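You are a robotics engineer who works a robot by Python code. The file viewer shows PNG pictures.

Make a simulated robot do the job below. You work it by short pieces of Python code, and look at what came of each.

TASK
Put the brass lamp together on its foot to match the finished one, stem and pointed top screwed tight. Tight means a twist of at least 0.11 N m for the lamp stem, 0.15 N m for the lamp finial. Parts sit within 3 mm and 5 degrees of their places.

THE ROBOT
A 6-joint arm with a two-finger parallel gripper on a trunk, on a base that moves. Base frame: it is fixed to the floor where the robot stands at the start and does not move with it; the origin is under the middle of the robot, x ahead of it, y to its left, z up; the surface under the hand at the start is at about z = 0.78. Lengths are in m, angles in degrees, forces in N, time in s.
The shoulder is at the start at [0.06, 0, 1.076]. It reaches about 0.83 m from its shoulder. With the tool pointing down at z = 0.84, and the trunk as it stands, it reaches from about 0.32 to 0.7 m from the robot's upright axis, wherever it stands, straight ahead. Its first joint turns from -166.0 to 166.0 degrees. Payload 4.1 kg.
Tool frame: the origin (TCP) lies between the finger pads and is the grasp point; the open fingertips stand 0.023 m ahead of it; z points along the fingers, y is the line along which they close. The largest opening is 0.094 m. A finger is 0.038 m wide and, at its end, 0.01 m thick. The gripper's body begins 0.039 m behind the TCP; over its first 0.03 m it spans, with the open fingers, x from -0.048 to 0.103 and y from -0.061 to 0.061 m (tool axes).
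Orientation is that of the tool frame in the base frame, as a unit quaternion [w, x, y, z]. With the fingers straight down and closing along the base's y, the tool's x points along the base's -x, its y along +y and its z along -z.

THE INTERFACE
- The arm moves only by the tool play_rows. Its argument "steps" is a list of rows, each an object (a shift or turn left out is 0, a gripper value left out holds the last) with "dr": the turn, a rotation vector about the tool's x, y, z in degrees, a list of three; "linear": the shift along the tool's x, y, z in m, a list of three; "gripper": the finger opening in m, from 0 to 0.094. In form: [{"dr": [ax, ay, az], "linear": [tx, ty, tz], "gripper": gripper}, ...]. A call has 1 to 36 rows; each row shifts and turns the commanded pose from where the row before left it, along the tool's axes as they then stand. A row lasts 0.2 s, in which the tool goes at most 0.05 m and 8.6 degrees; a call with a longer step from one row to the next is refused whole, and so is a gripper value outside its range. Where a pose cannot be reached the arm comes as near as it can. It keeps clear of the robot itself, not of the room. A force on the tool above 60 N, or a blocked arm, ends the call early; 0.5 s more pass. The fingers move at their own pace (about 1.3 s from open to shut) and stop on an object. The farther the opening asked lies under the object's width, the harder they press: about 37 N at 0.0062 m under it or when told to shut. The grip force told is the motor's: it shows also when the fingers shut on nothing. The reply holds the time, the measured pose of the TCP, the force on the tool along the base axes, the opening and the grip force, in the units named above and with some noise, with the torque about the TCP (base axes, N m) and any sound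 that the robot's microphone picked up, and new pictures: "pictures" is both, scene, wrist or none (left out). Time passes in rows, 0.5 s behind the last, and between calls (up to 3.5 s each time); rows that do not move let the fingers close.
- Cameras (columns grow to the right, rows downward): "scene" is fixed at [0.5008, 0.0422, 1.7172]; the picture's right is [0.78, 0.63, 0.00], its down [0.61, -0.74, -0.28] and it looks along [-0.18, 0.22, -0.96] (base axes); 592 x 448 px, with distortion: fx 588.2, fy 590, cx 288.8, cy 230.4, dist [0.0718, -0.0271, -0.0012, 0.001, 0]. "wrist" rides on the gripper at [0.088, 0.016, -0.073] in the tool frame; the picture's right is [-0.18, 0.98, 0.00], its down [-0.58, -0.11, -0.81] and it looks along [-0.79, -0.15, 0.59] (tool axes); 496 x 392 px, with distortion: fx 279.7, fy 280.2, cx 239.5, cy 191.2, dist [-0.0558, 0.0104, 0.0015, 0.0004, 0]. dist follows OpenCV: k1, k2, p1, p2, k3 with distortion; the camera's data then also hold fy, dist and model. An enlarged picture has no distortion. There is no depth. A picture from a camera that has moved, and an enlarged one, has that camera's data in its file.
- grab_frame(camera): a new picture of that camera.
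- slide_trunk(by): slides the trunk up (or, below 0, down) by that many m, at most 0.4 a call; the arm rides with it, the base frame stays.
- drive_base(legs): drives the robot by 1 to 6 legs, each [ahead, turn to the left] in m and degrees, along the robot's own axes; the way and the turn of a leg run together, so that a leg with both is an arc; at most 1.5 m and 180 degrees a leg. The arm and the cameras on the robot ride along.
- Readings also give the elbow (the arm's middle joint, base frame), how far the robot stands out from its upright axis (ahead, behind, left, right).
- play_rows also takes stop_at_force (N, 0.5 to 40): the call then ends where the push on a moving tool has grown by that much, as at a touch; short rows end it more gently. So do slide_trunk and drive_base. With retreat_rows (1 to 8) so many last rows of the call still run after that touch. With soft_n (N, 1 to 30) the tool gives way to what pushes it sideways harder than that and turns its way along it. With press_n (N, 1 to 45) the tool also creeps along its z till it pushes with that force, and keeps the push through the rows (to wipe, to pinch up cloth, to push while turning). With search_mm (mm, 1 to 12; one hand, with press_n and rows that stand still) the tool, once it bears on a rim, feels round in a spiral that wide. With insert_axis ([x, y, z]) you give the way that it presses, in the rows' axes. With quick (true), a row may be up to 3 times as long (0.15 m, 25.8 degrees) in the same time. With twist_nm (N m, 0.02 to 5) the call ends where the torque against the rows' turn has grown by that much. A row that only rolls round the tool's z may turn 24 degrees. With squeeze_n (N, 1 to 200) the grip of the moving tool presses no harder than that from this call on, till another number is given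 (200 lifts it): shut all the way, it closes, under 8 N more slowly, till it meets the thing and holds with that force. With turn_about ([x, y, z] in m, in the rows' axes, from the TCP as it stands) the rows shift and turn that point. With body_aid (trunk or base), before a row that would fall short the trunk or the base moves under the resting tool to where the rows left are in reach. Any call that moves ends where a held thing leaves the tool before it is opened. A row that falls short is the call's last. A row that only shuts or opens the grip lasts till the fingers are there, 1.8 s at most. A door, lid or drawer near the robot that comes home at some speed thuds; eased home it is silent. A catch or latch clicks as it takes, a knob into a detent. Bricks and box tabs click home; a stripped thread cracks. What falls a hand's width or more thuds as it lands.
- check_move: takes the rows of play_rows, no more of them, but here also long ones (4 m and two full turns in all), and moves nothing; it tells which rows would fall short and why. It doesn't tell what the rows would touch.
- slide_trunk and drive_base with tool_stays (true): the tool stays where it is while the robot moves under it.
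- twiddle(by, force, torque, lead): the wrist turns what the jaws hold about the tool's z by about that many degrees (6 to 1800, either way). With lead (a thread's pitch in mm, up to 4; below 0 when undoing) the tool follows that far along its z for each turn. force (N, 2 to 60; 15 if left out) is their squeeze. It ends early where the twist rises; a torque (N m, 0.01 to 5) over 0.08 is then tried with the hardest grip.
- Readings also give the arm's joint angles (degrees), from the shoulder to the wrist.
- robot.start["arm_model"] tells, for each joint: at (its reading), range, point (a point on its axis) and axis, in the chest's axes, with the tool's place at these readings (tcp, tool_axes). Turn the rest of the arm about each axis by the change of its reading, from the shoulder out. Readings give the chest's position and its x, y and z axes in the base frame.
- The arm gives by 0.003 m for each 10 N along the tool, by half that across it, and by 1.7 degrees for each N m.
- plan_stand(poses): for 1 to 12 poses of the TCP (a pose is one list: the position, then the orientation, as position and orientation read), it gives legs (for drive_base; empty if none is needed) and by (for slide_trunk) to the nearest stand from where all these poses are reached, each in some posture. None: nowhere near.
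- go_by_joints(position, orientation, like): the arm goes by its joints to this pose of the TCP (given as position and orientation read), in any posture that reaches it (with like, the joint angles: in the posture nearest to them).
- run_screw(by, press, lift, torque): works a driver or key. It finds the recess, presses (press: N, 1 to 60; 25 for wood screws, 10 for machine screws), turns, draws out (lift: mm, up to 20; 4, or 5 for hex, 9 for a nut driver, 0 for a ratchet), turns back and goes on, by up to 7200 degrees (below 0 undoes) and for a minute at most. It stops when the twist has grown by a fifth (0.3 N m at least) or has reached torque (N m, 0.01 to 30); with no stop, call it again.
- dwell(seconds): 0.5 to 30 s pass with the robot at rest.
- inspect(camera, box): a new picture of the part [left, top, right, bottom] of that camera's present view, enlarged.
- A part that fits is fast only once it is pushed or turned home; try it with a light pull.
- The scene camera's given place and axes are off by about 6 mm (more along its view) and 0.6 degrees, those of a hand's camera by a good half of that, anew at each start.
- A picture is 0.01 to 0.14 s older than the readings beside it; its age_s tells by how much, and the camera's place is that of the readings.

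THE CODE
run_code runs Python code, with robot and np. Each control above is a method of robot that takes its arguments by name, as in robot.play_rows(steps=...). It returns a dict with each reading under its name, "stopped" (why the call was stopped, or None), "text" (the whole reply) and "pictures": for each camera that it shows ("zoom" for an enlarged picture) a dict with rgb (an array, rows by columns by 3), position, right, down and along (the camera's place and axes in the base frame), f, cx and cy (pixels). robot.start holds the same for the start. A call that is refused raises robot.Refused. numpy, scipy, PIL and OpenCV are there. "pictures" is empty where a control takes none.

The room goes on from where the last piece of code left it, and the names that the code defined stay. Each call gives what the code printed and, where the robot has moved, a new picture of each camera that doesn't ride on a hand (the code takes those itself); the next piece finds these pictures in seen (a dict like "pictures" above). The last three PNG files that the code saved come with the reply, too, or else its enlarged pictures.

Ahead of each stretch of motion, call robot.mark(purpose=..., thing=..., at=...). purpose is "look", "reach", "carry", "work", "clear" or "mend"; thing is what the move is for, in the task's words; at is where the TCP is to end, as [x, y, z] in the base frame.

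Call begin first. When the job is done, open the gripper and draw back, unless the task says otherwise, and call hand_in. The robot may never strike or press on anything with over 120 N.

Request:
begin()

```text
The code runs in /workdir/runs/start0.
clock: 0.0
position: [0.3962, 0.2775, 1.1212]
orientation: [0.0, 0.0, 1.0, -0.001]
wrist_force: [0.3, -0.3, 0.2]
ft_torque: [-0.02, -0.02, 0.0]
width: 0.0942
grasp_force: 0.1
joint angles: [-39.6, 13.1, 0.0, 95.7, 0.0, 71.3, 39.6]
elbow: [0.1396, 0.0697, 1.3711]
trunk travel left (down, up): [-0.506, 0.084]
robot x, y, heading: [-0.0022, -0.001, 0.1]
stands out: [0.449, 0.255, 0.34, 0.268]
chest position: [0.0001, 0.0001, 1.0762]
chest axes: [[1.0, 0.0, 0.0], [0.0, 1.0, -0.0001], [0.0, 0.0001, 1.0]]
at 0 s; pictures: scene
```

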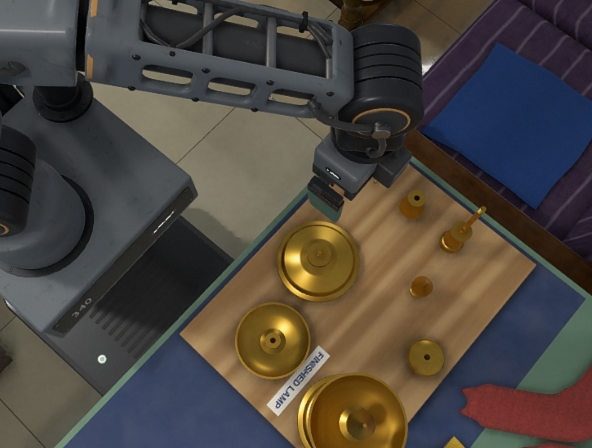

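```python
from PIL import Image
print(robot.start.keys())
print(robot.start['arm_model'])
print({k:v for k,v in robot.start['pictures']['scene'].items() if k!='rgb'})
def save(p,name):
    Image.fromarray(np.asarray(p['rgb']).astype(np.uint8)).save(name)
r=robot.inspect(camera='scene',box=[220,200,380,390]); save(r['pictures']['zoom'],'a.png'); print(r['text'])
print({k:v for k,v in r['pictures']['zoom'].items() if k!='rgb'})
r=robot.inspect(camera='scene',box=[380,170,510,310]); save(r['pictures']['zoom'],'b.png')
r=robot.inspect(camera='scene',box=[280,320,480,448]); save(r['pictures']['zoom'],'c.png')
```

```text
dict_keys(['stopped', 'text', 'clock', 'position', 'orientation', 'wrist_force', 'ft_torque', 'width', 'grasp_force', 'joint angles', 'elbow', 'trunk travel left (down, up)', 'robot x, y, heading', 'stands out', 'chest position', 'chest axes', 'pictures', 'arm_model'])
{'at': [-39.62, 13.08, 0.0, 95.66, 0.0, 71.25, 39.61], 'range': [[-164.0, 164.0], [-84.0, 118.0], [0.0, 0.0], [2.0, 147.0], [-164.0, 164.0], [-115.0, 115.0], [-172.0, 172.0]], 'point': [[0.06, -0.0001, -0.1608], [0.06, -0.0001, 0.0001], [0.0763, 0.0134, 0.0913], [0.1416, 0.0674, 0.2959], [0.2292, 0.1399, 0.2956], [0.3963, 0.2782, 0.222], [0.3963, 0.2782, 0.152]], 'axis': [[0.0, 0.0001, -1.0], [-0.6376, 0.7703, 0.0001], [0.0, 0.0, 0.0], [-0.6376, 0.7703, 0.0001], [0.7295, 0.6039, -0.3213], [-0.6377, 0.7703, 0.0001], [0.0001, 0.0001, -1.0]], 'slides': [False, False, False, False, False, False, False], 'tcp': [0.3963, 0.2782, 0.045], 'tool_axes': [[-1.0, -0.0001, -0.0001], [-0.0001, 1.0, 0.0001], [0.0001, 0.0001, -1.0]]}
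{'position': array([0.5008, 0.0422, 1.7172]), 'right': array([0.775 , 0.6319, 0.    ]), 'down': array([ 0.6068, -0.7443, -0.2789]), 'along': array([-0.1762,  0.2161, -0.9603]), 'f': 588.2, 'cx': 288.8, 'cy': 230.4, 'fy': 590.0, 'dist': array([ 0.0718, -0.0271, -0.0012,  0.001 ,  0.    ]), 'model': 'radial', 'age_s': 0.028}
2.39 times; it has an f, cx and cy of its own
{'position': array([0.5008, 0.0422, 1.7172]), 'right': array([0.775 , 0.6319, 0.    ]), 'down': array([ 0.6068, -0.7443, -0.2789]), 'along': array([-0.1762,  0.2161, -0.9603]), 'f': 1404.2, 'cx': 269.4, 'cy': 72.1, 'age_s': 0.028}
at 0 s; pictures: a.png, b.png, c.png
```

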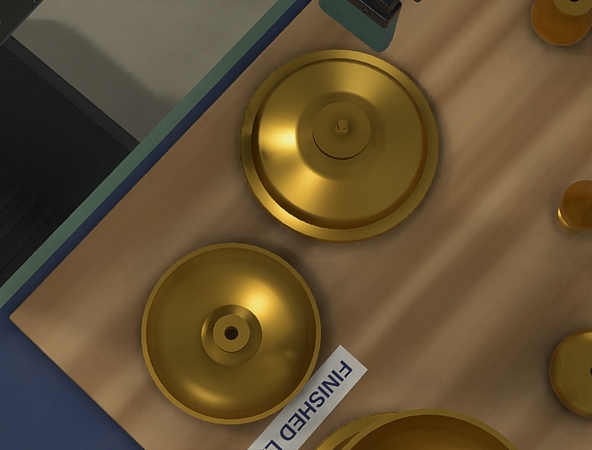

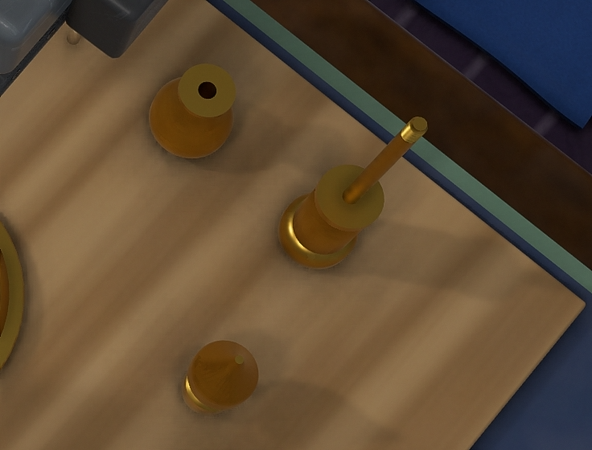

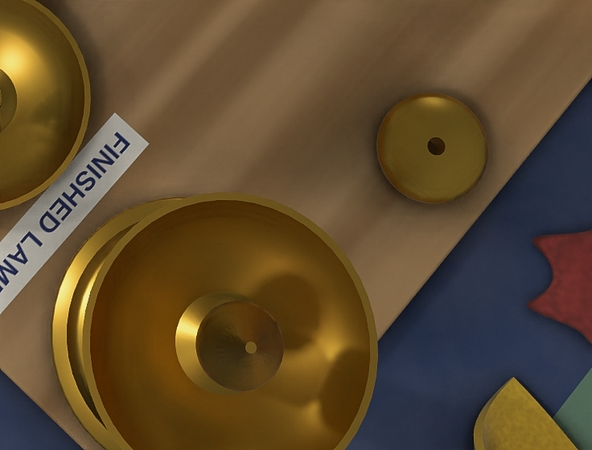

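```python
r=robot.grab_frame(camera='wrist'); w0=r['pictures']['wrist']; save(w0,'a.png'); print({k:v for k,v in w0.items() if k!='rgb'})
r=robot.inspect(camera='scene',box=[390,180,495,260]); z1=r['pictures']['zoom']; save(z1,'b.png')
r=robot.inspect(camera='scene',box=[370,270,490,385]); z2=r['pictures']['zoom']; save(z2,'c.png')
```

```text
{'position': array([0.3091, 0.2949, 1.1955]), 'right': array([0.1834, 0.983 , 0.001 ]), 'down': array([ 0.5805, -0.1092,  0.8069]), 'along': array([ 0.7933, -0.1475, -0.5907]), 'f': 279.7, 'cx': 239.5, 'cy': 191.2, 'fy': 280.2, 'dist': array([-0.0558,  0.0104,  0.0015,  0.0004,  0.    ]), 'model': 'radial', 'age_s': 0.035}
at 0 s; pictures: a.png, b.png, c.png
```

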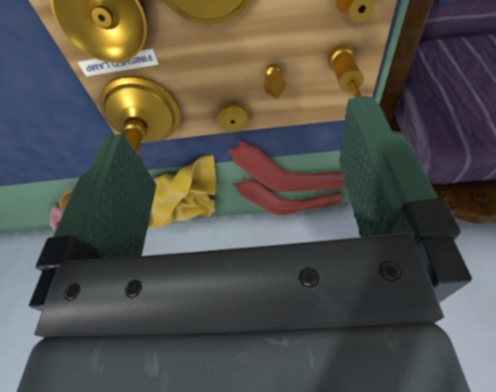

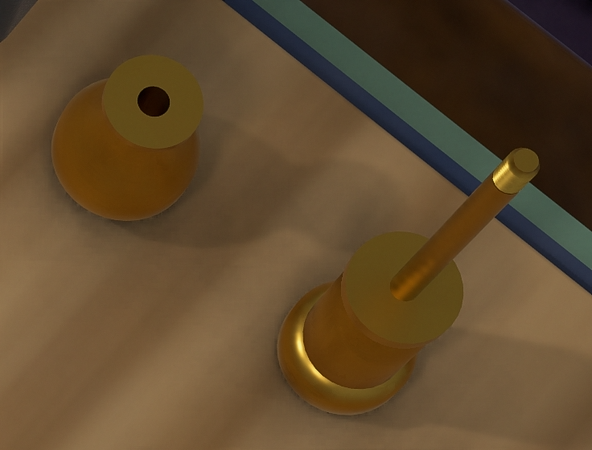

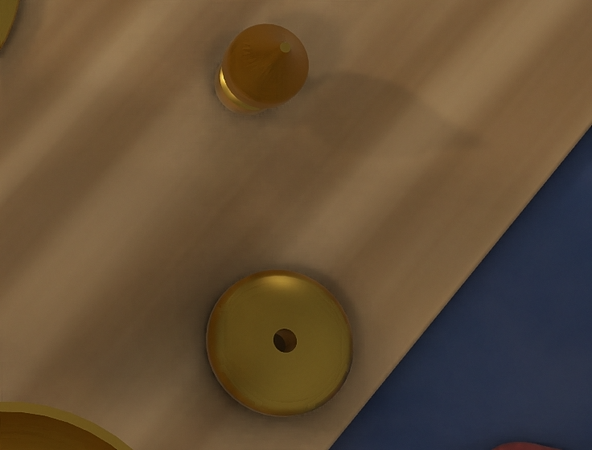

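```python
r=robot.inspect(camera='wrist',box=[70,50,210,190]); wz1=r['pictures']['zoom']; save(wz1,'a.png')
r=robot.inspect(camera='wrist',box=[205,40,305,140]); wz2=r['pictures']['zoom']; save(wz2,'b.png')
r=robot.inspect(camera='wrist',box=[300,0,400,110]); wz3=r['pictures']['zoom']; save(wz3,'c.png')
for z in (wz1,wz2,wz3,z1,z2): print(z['f'],z['cx'],z['cy'],z['rgb'].shape)
```

```text
747.7 522.2 391.1 (388, 496, 3)
1053.6 188.3 580.9 (388, 496, 3)
920.0 -127.8 656.8 (388, 496, 3)
3333.0 -568.8 283.4 (450, 592, 3)
2322.6 -257.2 -154.9 (450, 592, 3)
at 0 s; pictures: a.png, b.png, c.png
```

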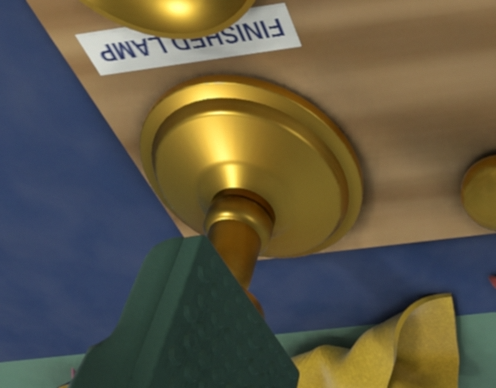

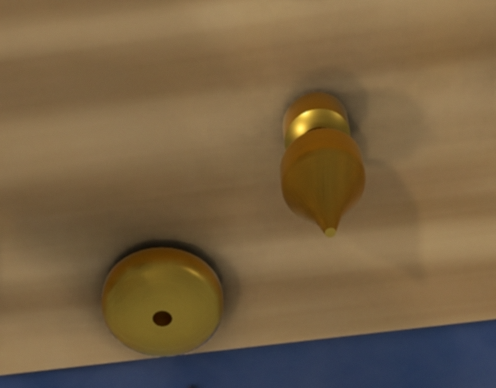

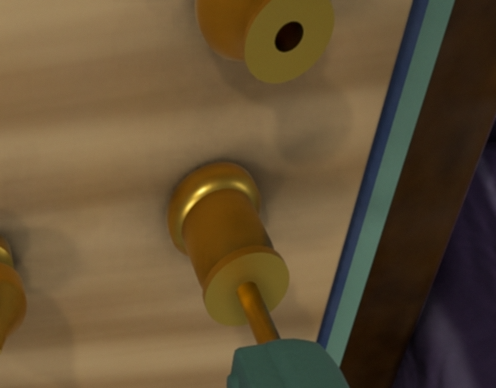

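```python
import cv2
from scipy.spatial.transform import Rotation as Rot
def ray(p,u,v):
    f=p['f']; fy=p.get('fy',f)
    if 'dist' in p and p['dist'] is not None:
        K=np.array([[f,0,p['cx']],[0,fy,p['cy']],[0,0,1]])
        x,y=cv2.undistortPoints(np.array([[[u,v]]],float),K,np.array(p['dist']))[0,0]
    else:
        x,y=(u-p['cx'])/f,(v-p['cy'])/fy
    d=np.array(p['right'])*x+np.array(p['down'])*y+np.array(p['along'])
    return np.array(p['position']),d/np.linalg.norm(d)
def onz(p,u,v,z):
    o,d=ray(p,u,v); return o+d*(z-o[2])/d[2]
def tri(*rs):
    A=np.zeros((3,3));b=np.zeros(3)
    for o,d in rs:
        M=np.eye(3)-np.outer(d,d);A+=M;b+=M@o
    x=np.linalg.solve(A,b)
    return x,[round(float(np.linalg.norm(np.cross(x-o,d))),4) for o,d in rs]
def proj(p,X):
    X=np.atleast_2d(X)-np.array(p['position'])
    c=np.stack([X@np.array(p[k]) for k in('right','down','along')],1)
    f=p['f']; fy=p.get('fy',f)
    K=np.array([[f,0,p['cx']],[0,fy,p['cy']],[0,0,1]],float)
    d=np.array(p['dist']) if 'dist' in p else np.zeros(5)
    return cv2.projectPoints(c,np.zeros(3),np.zeros(3),K,d)[0][:,0,:]
np.set_printoptions(precision=4,suppress=True)
print('bell top',tri(ray(z1,153.5,101),ray(wz3,289,36.5)))
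print('stem shoulder',tri(ray(z1,402,288),ray(wz3,246,289)))
print('finial tip',tri(ray(z2,285,48),ray(wz2,330,232)))
print('disc top',tri(ray(z2,285,340),ray(wz2,162,318)))
s0=robot.start['pictures']['scene']
print('label corner',tri(ray(s0,330,355),ray(wz1,301,46)))
r=robot.inspect(camera='scene',box=[268,212,372,308]); z3=r['pictures']['zoom']; save(z3,'a.png')
r=robot.inspect(camera='scene',box=[222,295,326,385]); z4=r['pictures']['zoom']; save(z4,'b.png')
r=robot.inspect(camera='wrist',box=[45,0,260,100]); wz4=r['pictures']['zoom']; save(wz4,'c.png')
```

```text
bell top (array([0.4624, 0.4111, 0.8358]), [0.0015, 0.0015])
stem shoulder (array([0.5464, 0.4034, 0.8535]), [0.0022, 0.0022])
finial tip (array([0.5512, 0.3022, 0.8628]), [0.0009, 0.0009])
disc top (array([0.6199, 0.2245, 0.8127]), [0.0005, 0.0005])
label corner (array([0.5051, 0.1349, 0.7963]), [0.0011, 0.0011])
at 0 s; pictures: a.png, b.png, c.png
```

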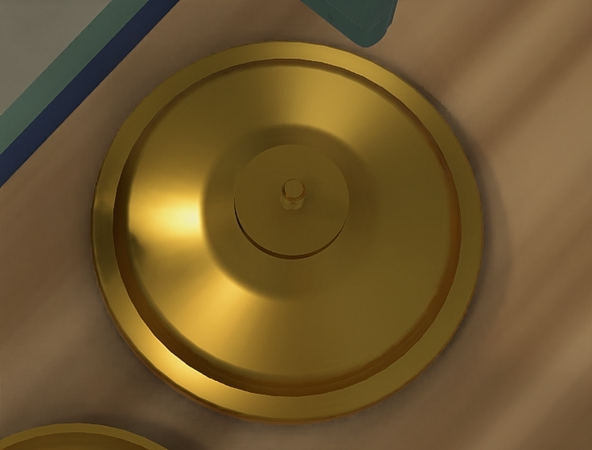

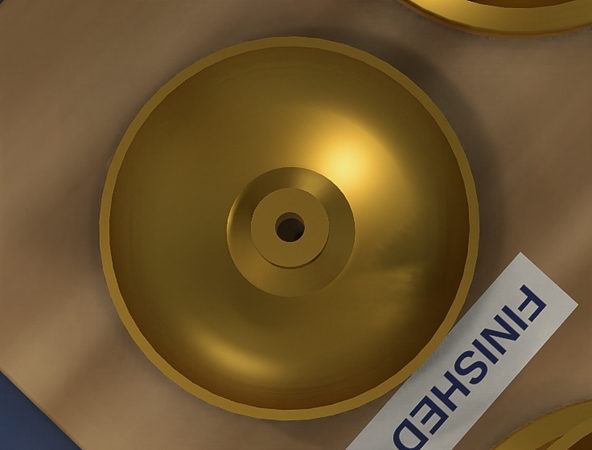

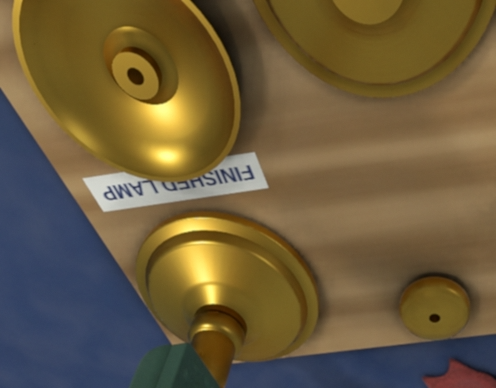

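```python
print('bowl hub top',tri(ray(z4,289.5,227),ray(wz4,136,75.5)))
def circ(p,pts,z):
    P=np.array([onz(p,u,v,z)[:2] for u,v in pts])
    A=np.c_[2*P,np.ones(len(P))]; s=np.linalg.lstsq(A,(P**2).sum(1),rcond=None)[0]
    r=np.sqrt(s[2]+s[0]**2+s[1]**2)
    return np.r_[s[:2],z],round(r,4),round(float(np.std(np.linalg.norm(P-s[:2],axis=1))),5)
for z in (0.81,0.82,0.83,0.84):
    print('bowl rim',circ(z4,[(100,228),(290,36),(480,228),(290,420)],z),circ(wz4,[(12,10),(241,110),(175,181),(60,130),(193,0)],z))
print('hub',circ(z4,[(251,227),(290,187),(329,227),(290,266)],0.83))
print('hole',circ(z4,[(275,227),(290,212),(304,227),(290,242)],0.83))
print('foot',circ(z3,[(93,230),(290,41),(484,230),(290,421)],0.80))
print('foot top',circ(z3,[(235,200),(292,144),(349,200),(292,256)],0.825))
print('foot stud',circ(z3,[(283,189),(293,179),(303,189),(293,199)],0.835))
print('disc',circ(z2,[(207,343),(280,270),(353,343),(280,416)],0.805))
print('disc hole',circ(z2,[(273,340),(285,328),(297,340),(285,352)],0.812))
print('finial',circ(z2,[(223,66),(266,24),(309,66),(266,108)],0.835))
print('bell top',circ(z1,[(103,101),(153,55),(204,101),(153,149)],0.836))
print('bell hole',circ(z1,[(137,101),(153,86),(170,101),(153,117)],0.836))
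print('bell belly',circ(z1,[(52,150),(125,220),(198,150),(75,97)],0.805))
print('stem shoulder',circ(z1,[(341,288),(402,231),(463,288),(402,346)],0.853))
print('stem base',circ(z1,[(278,348),(345,414),(410,375),(300,297)],0.80))
o,d=ray(z1,524,161)
for z in (0.92,0.93,0.94,0.95,0.96): print(onz(z1,524,161,z))
r=robot.inspect(camera='scene',box=[290,360,420,448]); z5=r['pictures']['zoom']; save(z5,'a.png')
print('fin foot', circ(wz1,[(141,150),(225,74),(364,195),(300,255),(180,220)],0.80))
```

```text
bowl hub top (array([0.4235, 0.0954, 0.8108]), [0.0019, 0.0019])
bowl rim (array([0.4247, 0.0971, 0.81  ]), np.float64(0.0573), 4e-05) (array([0.4237, 0.0901, 0.81  ]), np.float64(0.06), 0.0008)
bowl rim (array([0.4255, 0.0965, 0.82  ]), np.float64(0.0566), 4e-05) (array([0.4207, 0.0954, 0.82  ]), np.float64(0.0584), 0.00078)
bowl rim (array([0.4264, 0.0959, 0.83  ]), np.float64(0.056), 4e-05) (array([0.4177, 0.1007, 0.83  ]), np.float64(0.0569), 0.00075)
bowl rim (array([0.4272, 0.0953, 0.84  ]), np.float64(0.0554), 4e-05) (array([0.4147, 0.106 , 0.84  ]), np.float64(0.0553), 0.00073)
hub (array([0.4267, 0.0955, 0.83  ]), np.float64(0.0115), 0.0)
hole (array([0.4267, 0.0953, 0.83  ]), np.float64(0.0043), 5e-05)
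foot (array([0.4007, 0.2398, 0.8   ]), np.float64(0.0663), 9e-05)
foot top (array([0.3985, 0.2425, 0.825 ]), np.float64(0.019), 0.0001)
foot stud (array([0.3977, 0.2433, 0.835 ]), np.float64(0.0033), 5e-05)
disc (array([0.6197, 0.2236, 0.805 ]), np.float64(0.0279), 0.00025)
disc hole (array([0.6198, 0.2242, 0.812 ]), np.float64(0.0045), 4e-05)
finial (array([0.5509, 0.2994, 0.835 ]), np.float64(0.0165), 7e-05)
bell top (array([0.4623, 0.4092, 0.836 ]), np.float64(0.014), 0.0001)
bell hole (array([0.4622, 0.4093, 0.836 ]), np.float64(0.0046), 1e-05)
bell belly (array([0.4632, 0.4049, 0.805 ]), np.float64(0.0211), 4e-05)
stem shoulder (array([0.5461, 0.4012, 0.853 ]), np.float64(0.0163), 0.00013)
stem base (array([0.5467, 0.3984, 0.8   ]), np.float64(0.0193), 1e-05)
[0.5475 0.4203 0.92  ]
[0.5469 0.4156 0.93  ]
[0.5463 0.4108 0.94  ]
[0.5457 0.4061 0.95  ]
[0.5451 0.4013 0.96  ]
fin foot (array([0.5789, 0.07  , 0.8   ]), np.float64(0.0697), 0.00115)
at 0 s; pictures: a.png
```

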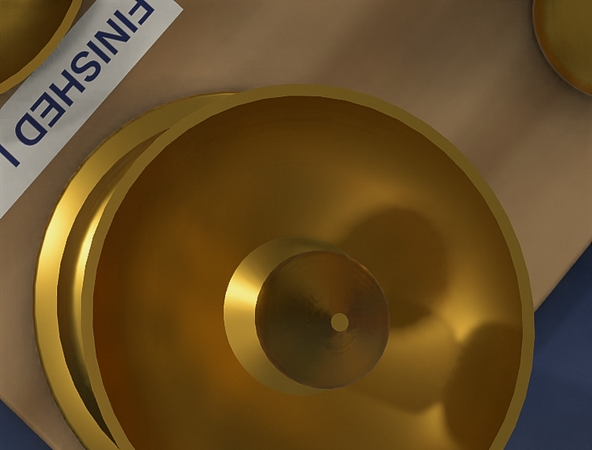

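```python
def Rq(q): return Rot.from_quat([q[1],q[2],q[3],q[0]])
def qR(R): x=R.as_quat(); return [x[3],x[0],x[1],x[2]]
R0=Rot.from_matrix(np.diag([-1.,1,-1]))
def Ryaw(a): return Rot.from_euler('z',a,degrees=True)*R0
st=robot.start
Rs=Rq(st['orientation']); ps=np.array(st['position'])
r=robot.grab_frame(camera='wrist'); print(r.keys()); print(r['text'])
camp=Rs.inv().apply(w0['position']-ps); camR=Rs.inv().apply(np.array([w0['right'],w0['down'],w0['along']]))
print(camp,camR)
def wcam(p,R):
    a=R.apply(camR)
    return dict(position=np.array(p)+R.apply(camp),right=a[0],down=a[1],along=a[2],f=w0['f'],fy=w0['fy'],cx=w0['cx'],cy=w0['cy'],dist=w0['dist'])
pts={'lampfoot':[0.579,0.07,0.80],'lamp.87':[0.579,0.07,0.87],'lamp.96':[0.579,0.07,0.96],'lamp1.05':[0.579,0.07,1.05],'stud':[0.398,0.243,0.835],'rod':[0.546,0.40,0.96],'stem':[0.546,0.40,0.85],'bell':[0.462,0.41,0.836],'fin':[0.551,0.30,0.86],'disc':[0.62,0.224,0.81],'bowl':[0.424,0.096,0.81]}
for p,y in (([0.42,0.30,1.125],-35),([0.44,0.32,1.125],-45),([0.45,0.33,1.125],-60),([0.546,0.40,1.0],-60),([0.546,0.40,1.0],-90)):
    c=wcam(p,Ryaw(y)); print(p,y,{k:proj(c,v)[0].round().tolist() for k,v in pts.items()})
r=robot.inspect(camera='scene',box=[345,150,420,215]); save(r['pictures']['zoom'],'a.png')
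```

```text
dict_keys(['stopped', 'text', 'taken', 'pictures'])
taken
[ 0.0871  0.0173 -0.0743] [[-0.1834  0.983  -0.003 ]
 [-0.5805 -0.1108 -0.8067]
 [-0.7933 -0.1463  0.591 ]]
[0.42, 0.3, 1.125] -35 {'lampfoot': [213.0, 135.0], 'lamp.87': [211.0, 162.0], 'lamp.96': [208.0, 206.0], 'lamp1.05': [204.0, 261.0], 'stud': [189.0, -9.0], 'rod': [427.0, 36.0], 'stem': [385.0, -11.0], 'bell': [351.0, -96.0], 'fin': [312.0, 58.0], 'disc': [292.0, 102.0], 'bowl': [147.0, 78.0]}
[0.44, 0.32, 1.125] -45 {'lampfoot': [225.0, 139.0], 'lamp.87': [223.0, 166.0], 'lamp.96': [222.0, 209.0], 'lamp1.05': [219.0, 263.0], 'stud': [171.0, 6.0], 'rod': [408.0, 6.0], 'stem': [367.0, -36.0], 'bell': [314.0, -116.0], 'fin': [303.0, 48.0], 'disc': [296.0, 95.0], 'bowl': [151.0, 93.0]}
[0.45, 0.33, 1.125] -60 {'lampfoot': [257.0, 140.0], 'lamp.87': [258.0, 167.0], 'lamp.96': [261.0, 210.0], 'lamp1.05': [263.0, 264.0], 'stud': [175.0, 28.0], 'rod': [400.0, -39.0], 'stem': [358.0, -72.0], 'bell': [281.0, -132.0], 'fin': [310.0, 34.0], 'disc': [319.0, 82.0], 'bowl': [178.0, 111.0]}
[0.546, 0.4, 1.0] -60 {'lampfoot': [194.0, 204.0], 'lamp.87': [190.0, 240.0], 'lamp.96': [184.0, 296.0], 'lamp1.05': [176.0, 368.0], 'stud': [60.0, 115.0], 'rod': [237.0, 112.0], 'stem': [237.0, 19.0], 'bell': [126.0, -45.0], 'fin': [209.0, 127.0], 'disc': [246.0, 156.0], 'bowl': [99.0, 182.0]}
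[0.546, 0.4, 1.0] -90 {'lampfoot': [291.0, 202.0], 'lamp.87': [296.0, 238.0], 'lamp.96': [304.0, 295.0], 'lamp1.05': [313.0, 368.0], 'stud': [148.0, 166.0], 'rod': [237.0, 112.0], 'stem': [237.0, 19.0], 'bell': [132.0, 21.0], 'fin': [261.0, 128.0], 'disc': [320.0, 139.0], 'bowl': [202.0, 208.0]}
at 0 s; pictures: a.png
```

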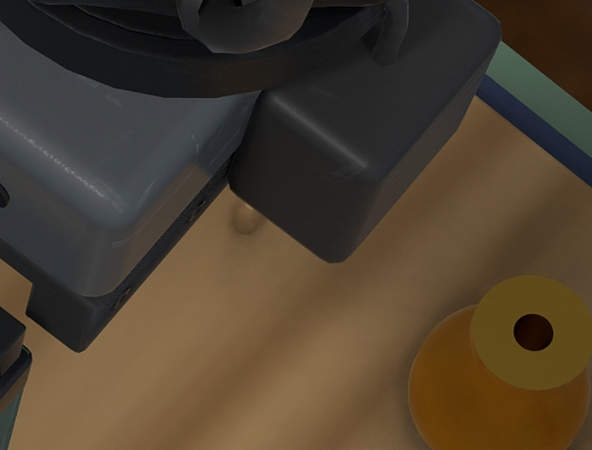

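```python
cur={'p':ps.copy(),'R':Rs}
last=None
def prof(n):
    t=np.arange(1,n+1)/n
    return t-np.sin(2*np.pi*t)/(2*np.pi)*0.8
def rows_from(poses,grips=None,p0=None,Rr=None):
    p=cur['p'] if p0 is None else p0; R=cur['R'] if Rr is None else Rr; out=[]
    for i,(q,S) in enumerate(poses):
        row={'linear':[float(x) for x in R.inv().apply(q-p)],'dr':[float(x) for x in (R.inv()*S).as_rotvec(degrees=True)]}
        if grips is not None and grips[i] is not None: row['gripper']=float(grips[i])
        out.append(row); p,R=q,S
    return out
def line(p1,R1,v=0.035,w=6.5,n=None,p0=None,Rr=None):
    p0=cur['p'] if p0 is None else p0; Rr=cur['R'] if Rr is None else Rr
    p1=np.array(p1,float); rv=(Rr.inv()*R1).as_rotvec()
    if n is None: n=int(max(2,np.ceil(1.8*max(np.linalg.norm(p1-p0)/v,np.degrees(np.linalg.norm(rv))/w))))
    return [(p0+(p1-p0)*s,Rr*Rot.from_rotvec(rv*s)) for s in prof(n)]
def yawof(R): 
    x=R.apply([-1,0,0]); return np.degrees(np.arctan2(x[1],x[0]))
def show(r):
    R=Rq(r['orientation'])
    print('t',r['clock'],'pos',r['position'],'yaw %.1f'%yawof(R),'z',R.apply([0,0,1]),'F',r['wrist_force'],'T',r['ft_torque'],'w',r['width'],'g',r['grasp_force'],'j',r['joint angles'],'stop',r['stopped'])
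def play(poses,grip=None,**kw):
    global last
    g=grip if isinstance(grip,list) else [grip]+[None]*(len(poses)-1)
    r=robot.play_rows(steps=rows_from(poses,g),**kw); last=r
    if r['stopped'] is None and not any(k in kw for k in('press_n','soft_n')):
        cur['p'],cur['R']=poses[-1]
    else:
        cur['p'],cur['R']=np.array(r['position']),Rq(r['orientation'])
    show(r); return r
V={}
def snap(name,cam='wrist'):
    p=robot.grab_frame(camera=cam)['pictures'][cam]; V[name]=p; return p
def zoom(name,X,half,cam='wrist',base=None):
    if base is None: base=robot.grab_frame(camera=cam)['pictures'][cam]
    u,v=proj(base,X)[0]; H,W=base['rgb'].shape[:2]
    hw=half*W/H
    l=int(round(np.clip(u-hw,0,W-2*hw))); t=int(round(np.clip(v-half,0,H-2*half)))
    p=robot.inspect(camera=cam,box=[l,t,min(W,int(l+2*hw)),min(H,int(t+2*half))])['pictures']['zoom']; V[name]=p; return p
def montage(names,fn,cols=2):
    ims=[np.asarray(V[n]['rgb']).astype(np.uint8) if isinstance(n,str) else n for n in names]
    h=max(i.shape[0] for i in ims); w=max(i.shape[1] for i in ims); rws=(len(ims)+cols-1)//cols
    M=np.zeros((h*rws,w*cols,3),np.uint8)
    for k,i in enumerate(ims): M[(k//cols)*h:(k//cols)*h+i.shape[0],(k%cols)*w:(k%cols)*w+i.shape[1]]=i
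    Image.fromarray(M).save(fn)
V.update(w0=w0,wz1=wz1,wz2=wz2,wz3=wz3,wz4=wz4,z1=z1,z2=z2,z3=z3,z4=z4,z5=z5)
for k in ('bell','fin','disc','bowl','stem'): zoom('A_'+k,pts[k],33,base=w0)
for k in ('bell','fin','disc','bowl','stem','rod','stud'): zoom('S_'+k,pts[k],38,cam='scene',base=s0)
a=line([0.445,0.318,1.11],Ryaw(-45),w=8)
b=line([0.546,0.40,1.01],Ryaw(-60),p0=a[-1][0],Rr=a[-1][1])
c=line([0.546,0.40,0.93],Ryaw(-60),p0=b[-1][0],Rr=b[-1][1])
print(robot.check_move(steps=rows_from(a+b+c))['text'])
robot.mark(purpose='reach',thing='lamp stem',at=[0.546,0.40,0.94])
r=play(a); print(r['text'])
w=snap('B'); save(w,'a.png')
zoom('B_lamp',[0.579,0.07,0.92],62,base=w); save(V['B_lamp'],'b.png')
```

```text
every row is in reach
t 2.7 pos [0.4439, 0.3193, 1.1091] yaw -45.0 z [ 0.0052  0.0022 -1.    ] F [0.5, 0.0, -0.4] T [-0.03, -0.01, 0.0] w 0.0942 g 0.1 j [-39.7, 25.0, 0.0, 80.8, -0.1, 73.9, 84.7] stop None
clock: 2.7
position: [0.4439, 0.3193, 1.1091]
orientation: [0.002, 0.383, 0.924, 0.002]
wrist_force: [0.5, 0.0, -0.4]
ft_torque: [-0.03, -0.01, 0.0]
width: 0.0942
grasp_force: 0.1
joint angles: [-39.7, 25.0, 0.0, 80.8, -0.1, 73.9, 84.7]
elbow: [0.1881, 0.1045, 1.3412]
joints allow a turn about the tool's z of: [80.0, -250.0]
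trunk travel left (down, up): [-0.506, 0.084]
robot x, y, heading: [-0.0022, -0.001, 0.1]
stands out: [0.502, 0.255, 0.421, 0.268]
chest position: [0.0001, 0.0002, 1.0762]
chest axes: [[1.0, 0.0, 0.0], [0.0, 1.0, -0.0002], [0.0, 0.0002, 1.0]]
at 3 s; pictures: scene, a.png, b.png
```

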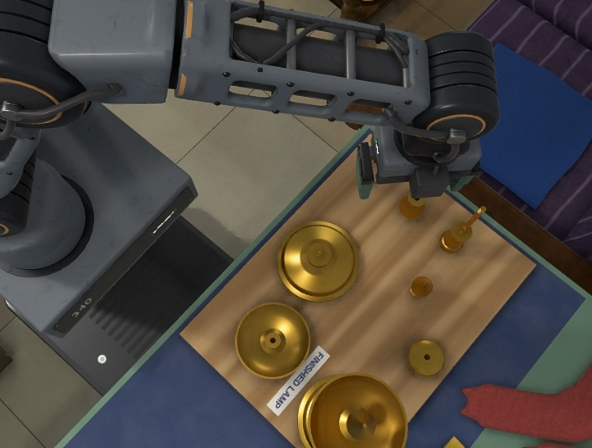

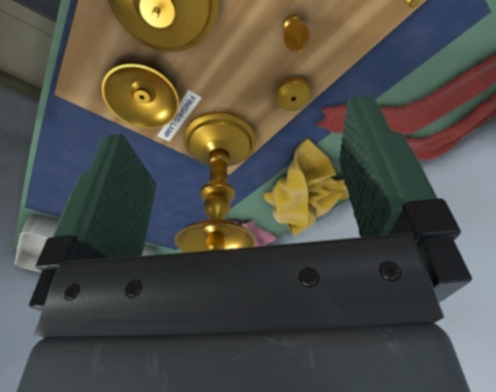

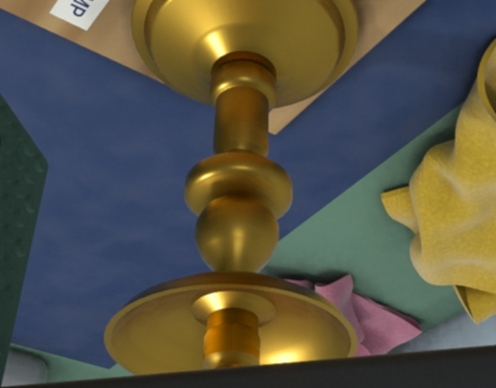

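```python
POSE={'A':(ps,Rs),'B':(np.array(last['position']),Rq(last['orientation']))}
zoom('B_lamp2',[0.579,0.07,0.94],33,base=w); zoom('B_lamp3',[0.579,0.07,0.85],33,base=w)
montage([V['B_lamp2']['rgb'][::-1,::-1],V['B_lamp3']['rgb'][::-1,::-1]],'a.png')
for k in ('fin','disc','bowl','stud'): zoom('B_'+k,pts[k],33,base=w)
montage(['B_fin','B_disc','B_bowl','B_stud'],'b.png')
montage(['A_fin','A_disc','A_bowl','A_bell'],'c.png')
```

```text
at 3 s; pictures: a.png, b.png, c.png
```

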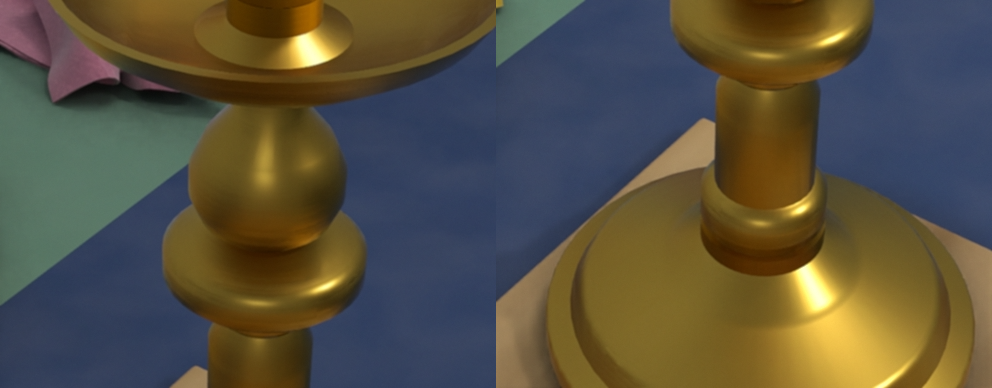

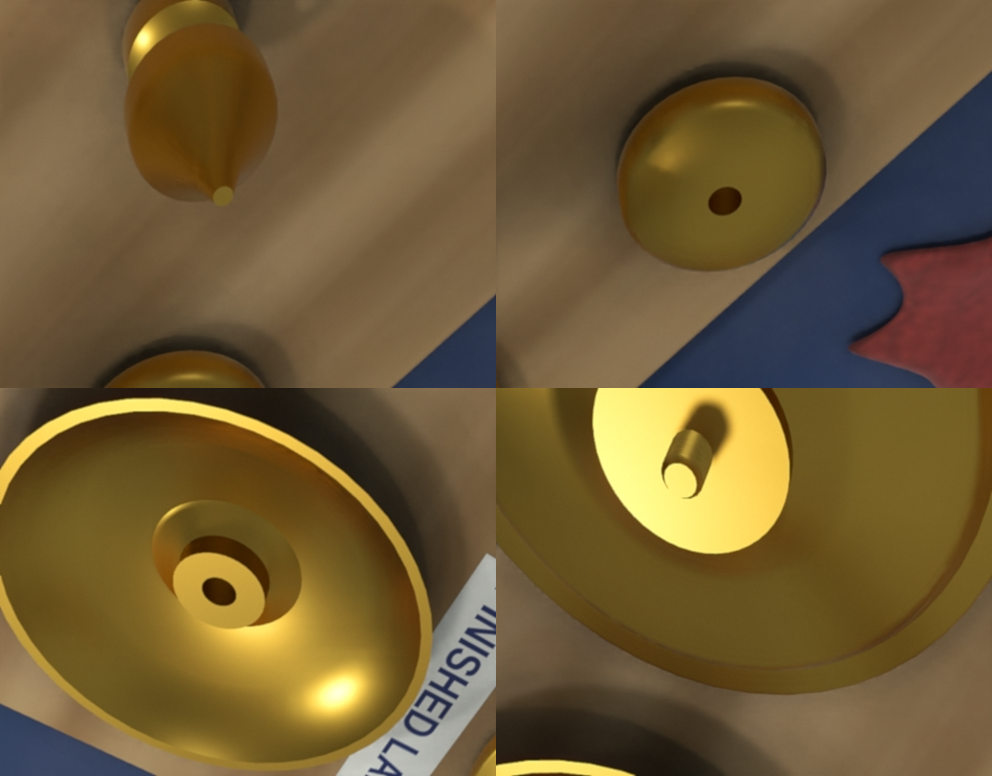

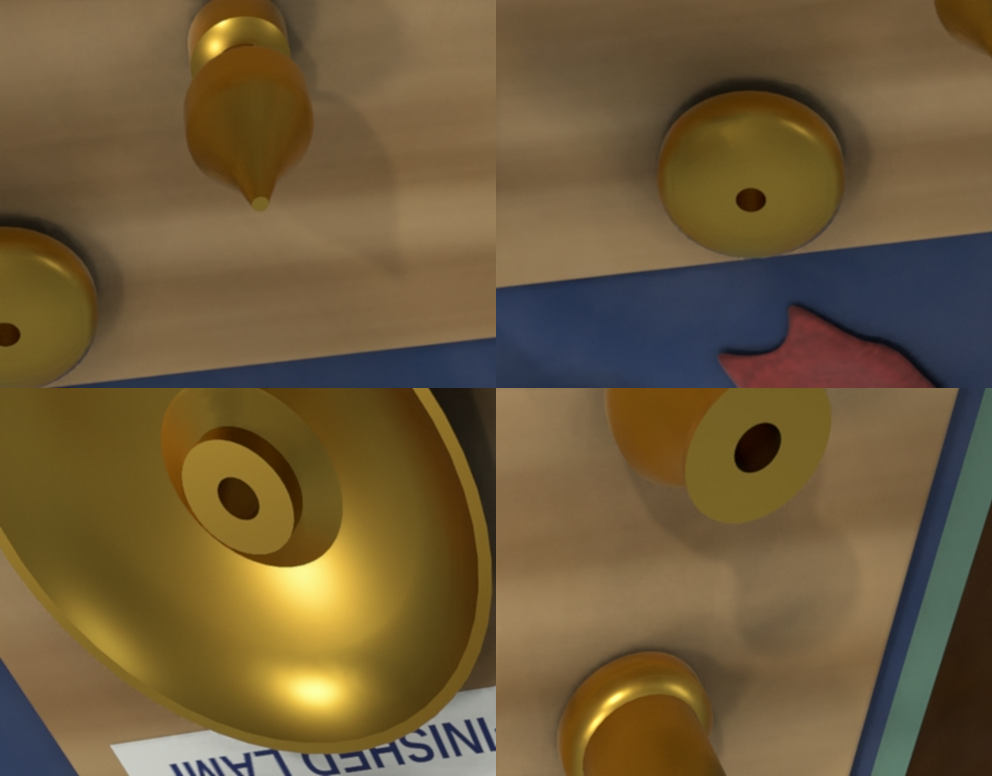

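```python
lab=[0.492,0.078,0.795]
zoom('B_lab',lab,36,base=w); zoom('S_lab',lab,40,cam='scene',base=s0)
c1=onz(s0,180,333,0.795); print(c1)
zoom('B_c1',c1,33,base=w); zoom('S_c1',c1,38,cam='scene',base=s0)
montage(['B_lab','S_lab','B_c1','S_c1'],'a.png')
montage(['S_fin','S_disc','S_bowl','S_bell'],'b.png')
montage(['S_stud','S_rod','S_stem','A_stem'],'c.png')
```

```text
[0.3052 0.0153 0.795 ]
at 3 s; pictures: a.png, b.png, c.png
```

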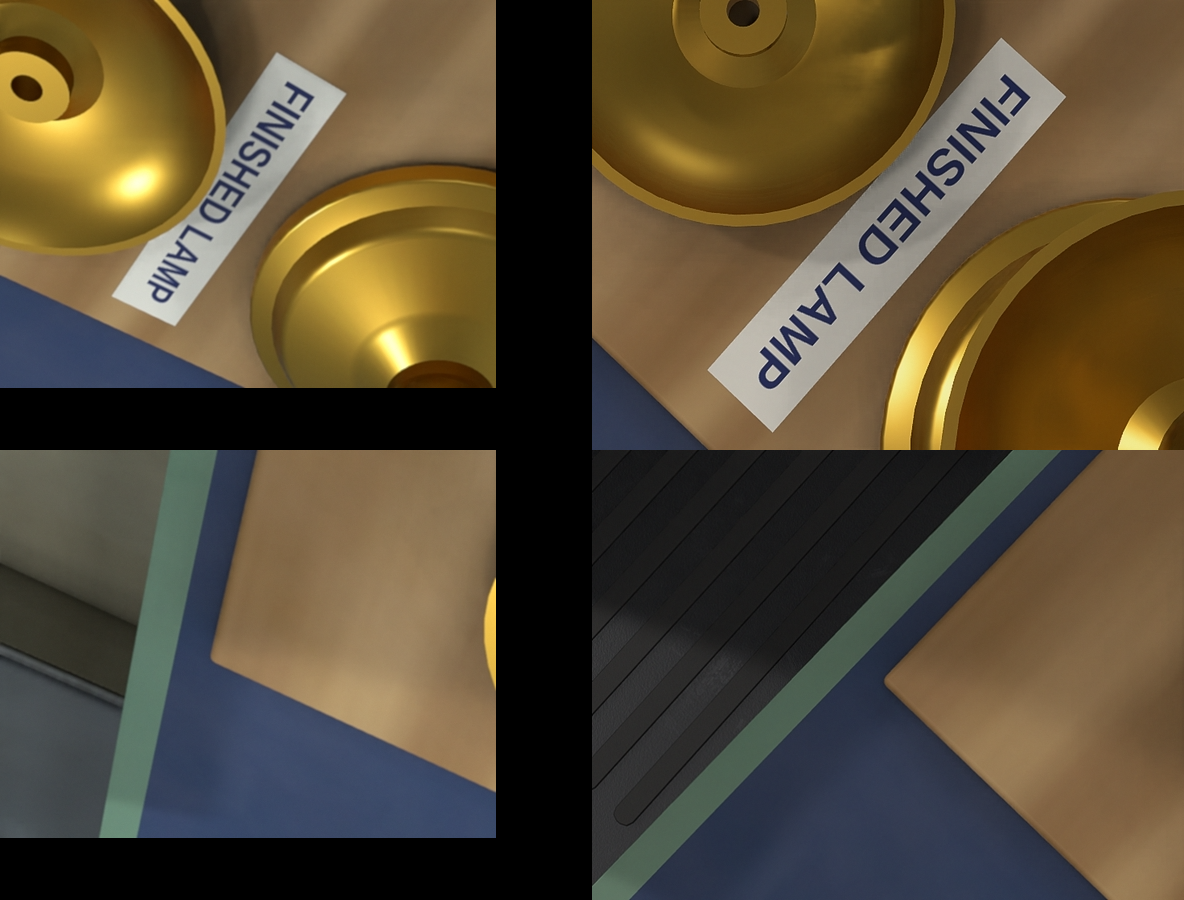

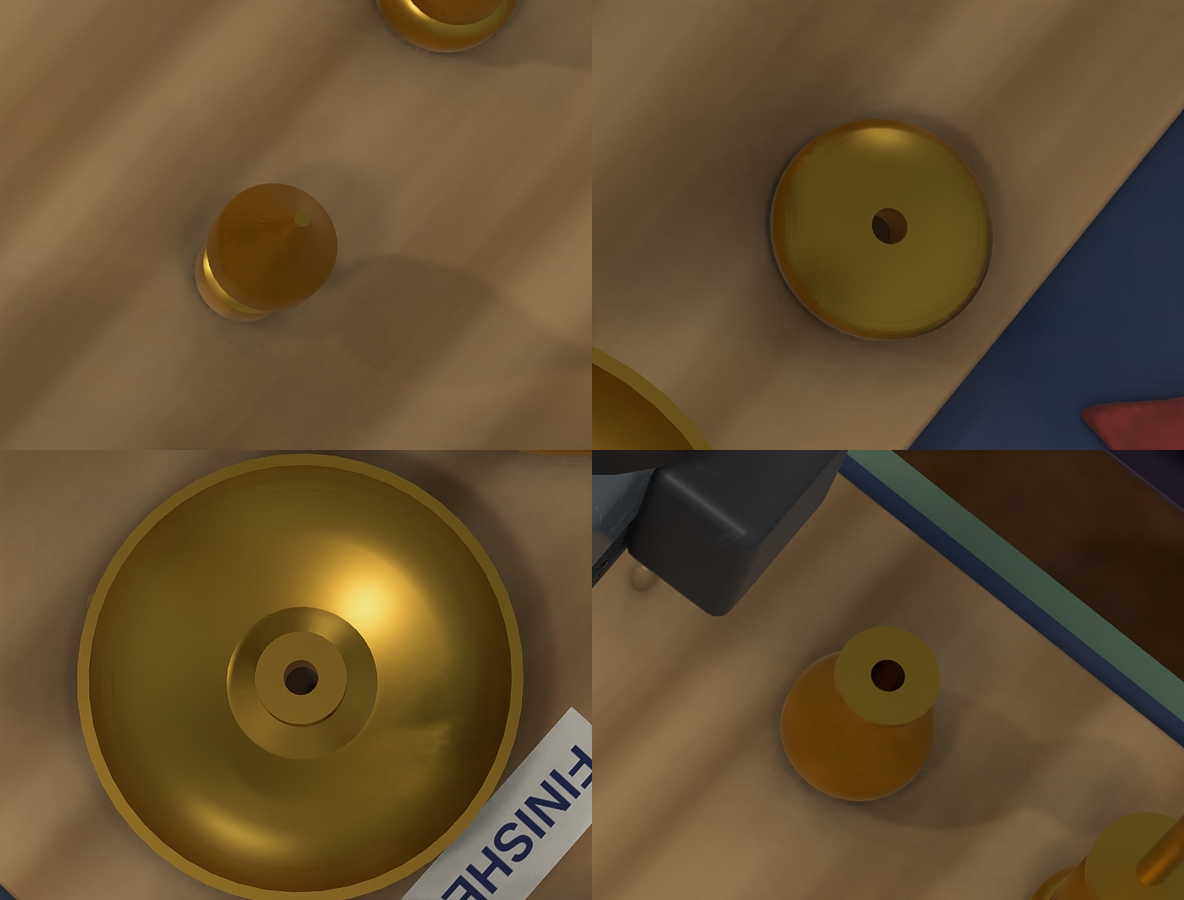

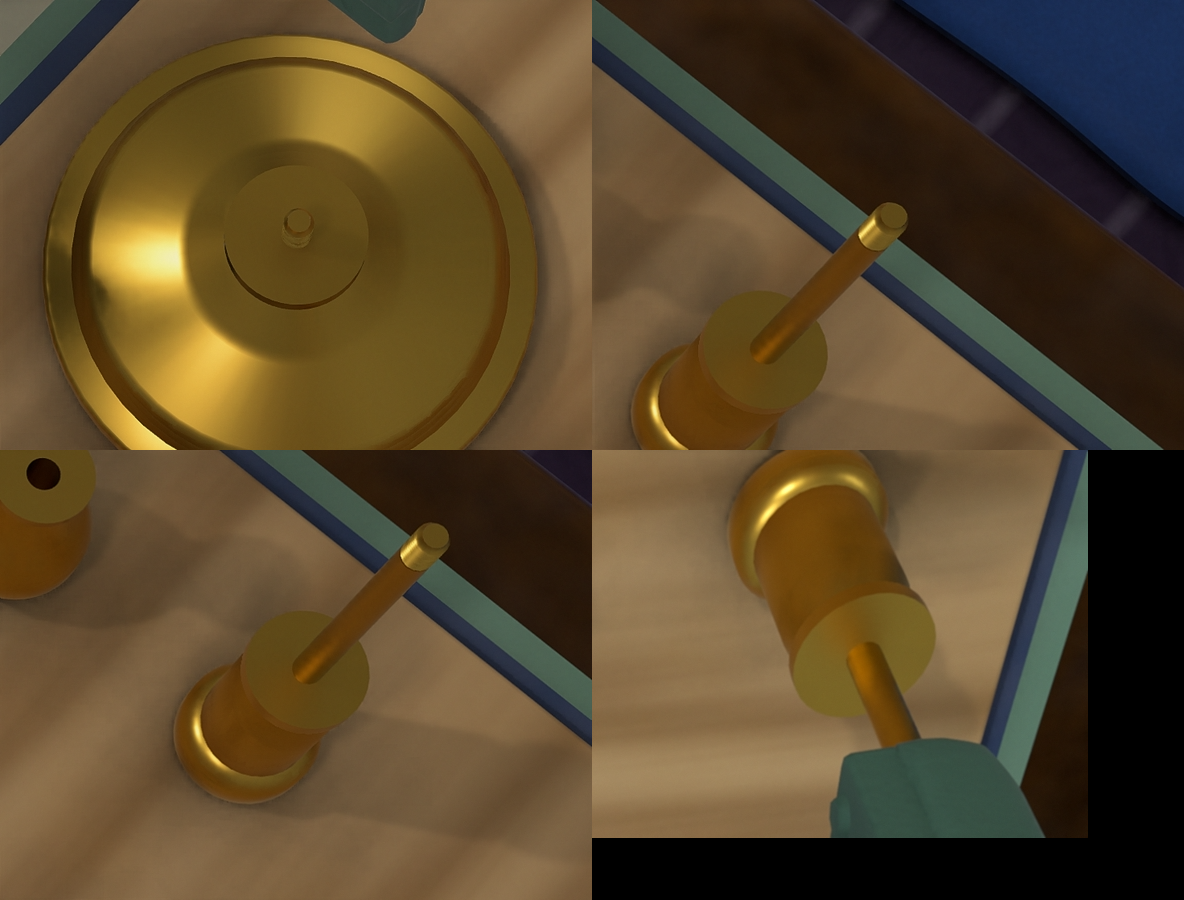

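```python
OBS=[ # picture, landmark, u, v
('B_fin','fin',223,196),('B_disc','disc',229,201),('B_bowl','bowl',219,203),('B_stud','stud',184.5,92.5),
('A_fin','fin',260,204),('A_disc','disc',255,200),('A_bowl','bowl',238,110),('A_bell','bell',261.5,59.5),
('B_lab','l1',277,52.5),('B_lab','l2',346,93.5),('B_lab','l3',175,326),('B_lab','l4',112,296),
('S_lab','l1',409,38),('S_lab','l2',474,96.5),('S_lab','l3',181,432),('S_lab','l4',116,370),
('wz1','l1',286,3),('wz1','l2',301,46),('wz1','l3',101,76),('wz1','l4',76,35),
('B_c1','c1',211,209),('S_c1','c1',292,232),
('S_fin','fin',301.5,219),('S_disc','disc',297.5,226),('S_bowl','bowl',301,227),('S_bell','bell',296,225.5),
('S_stud','stud',299,220.5),('S_rod','rod',301,215),('S_stem','stem',305.5,220.5),('A_stem','stem',271,205)]
print([ (n,V[n]['position']) for n in ('B','B_fin','B_lab','w0','A_fin')])
r=play(line([0.546,0.40,1.012],Ryaw(-45)))
POSE['C']=(np.array(last['position']),Rq(last['orientation']))
w=snap('C'); save(w,'a.png')
for k in ('fin','disc','stud','rod','stem','bowl'): zoom('C_'+k,pts[k],33 if k not in('rod','stem') else 50,base=w)
montage(['C_fin','C_disc','C_stud','C_rod','C_stem','C_bowl'],'b.png')
```

```text
[('B', array([0.3941, 0.3911, 1.1843])), ('B_fin', array([0.3941, 0.3911, 1.1843])), ('B_lab', array([0.3941, 0.3911, 1.1843])), ('w0', array([0.3091, 0.2949, 1.1955])), ('A_fin', array([0.3091, 0.2949, 1.1955]))]
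t 4.9 pos [0.5452, 0.402, 1.0115] yaw -44.9 z [ 0.0034  0.0029 -1.    ] F [-0.8, -0.6, -0.9] T [-0.03, 0.02, 0.02] w 0.0942 g 0.0 j [-39.6, 61.2, 0.0, 36.1, -0.1, 82.4, 84.5] stop None
at 5 s; pictures: scene, a.png, b.png
```

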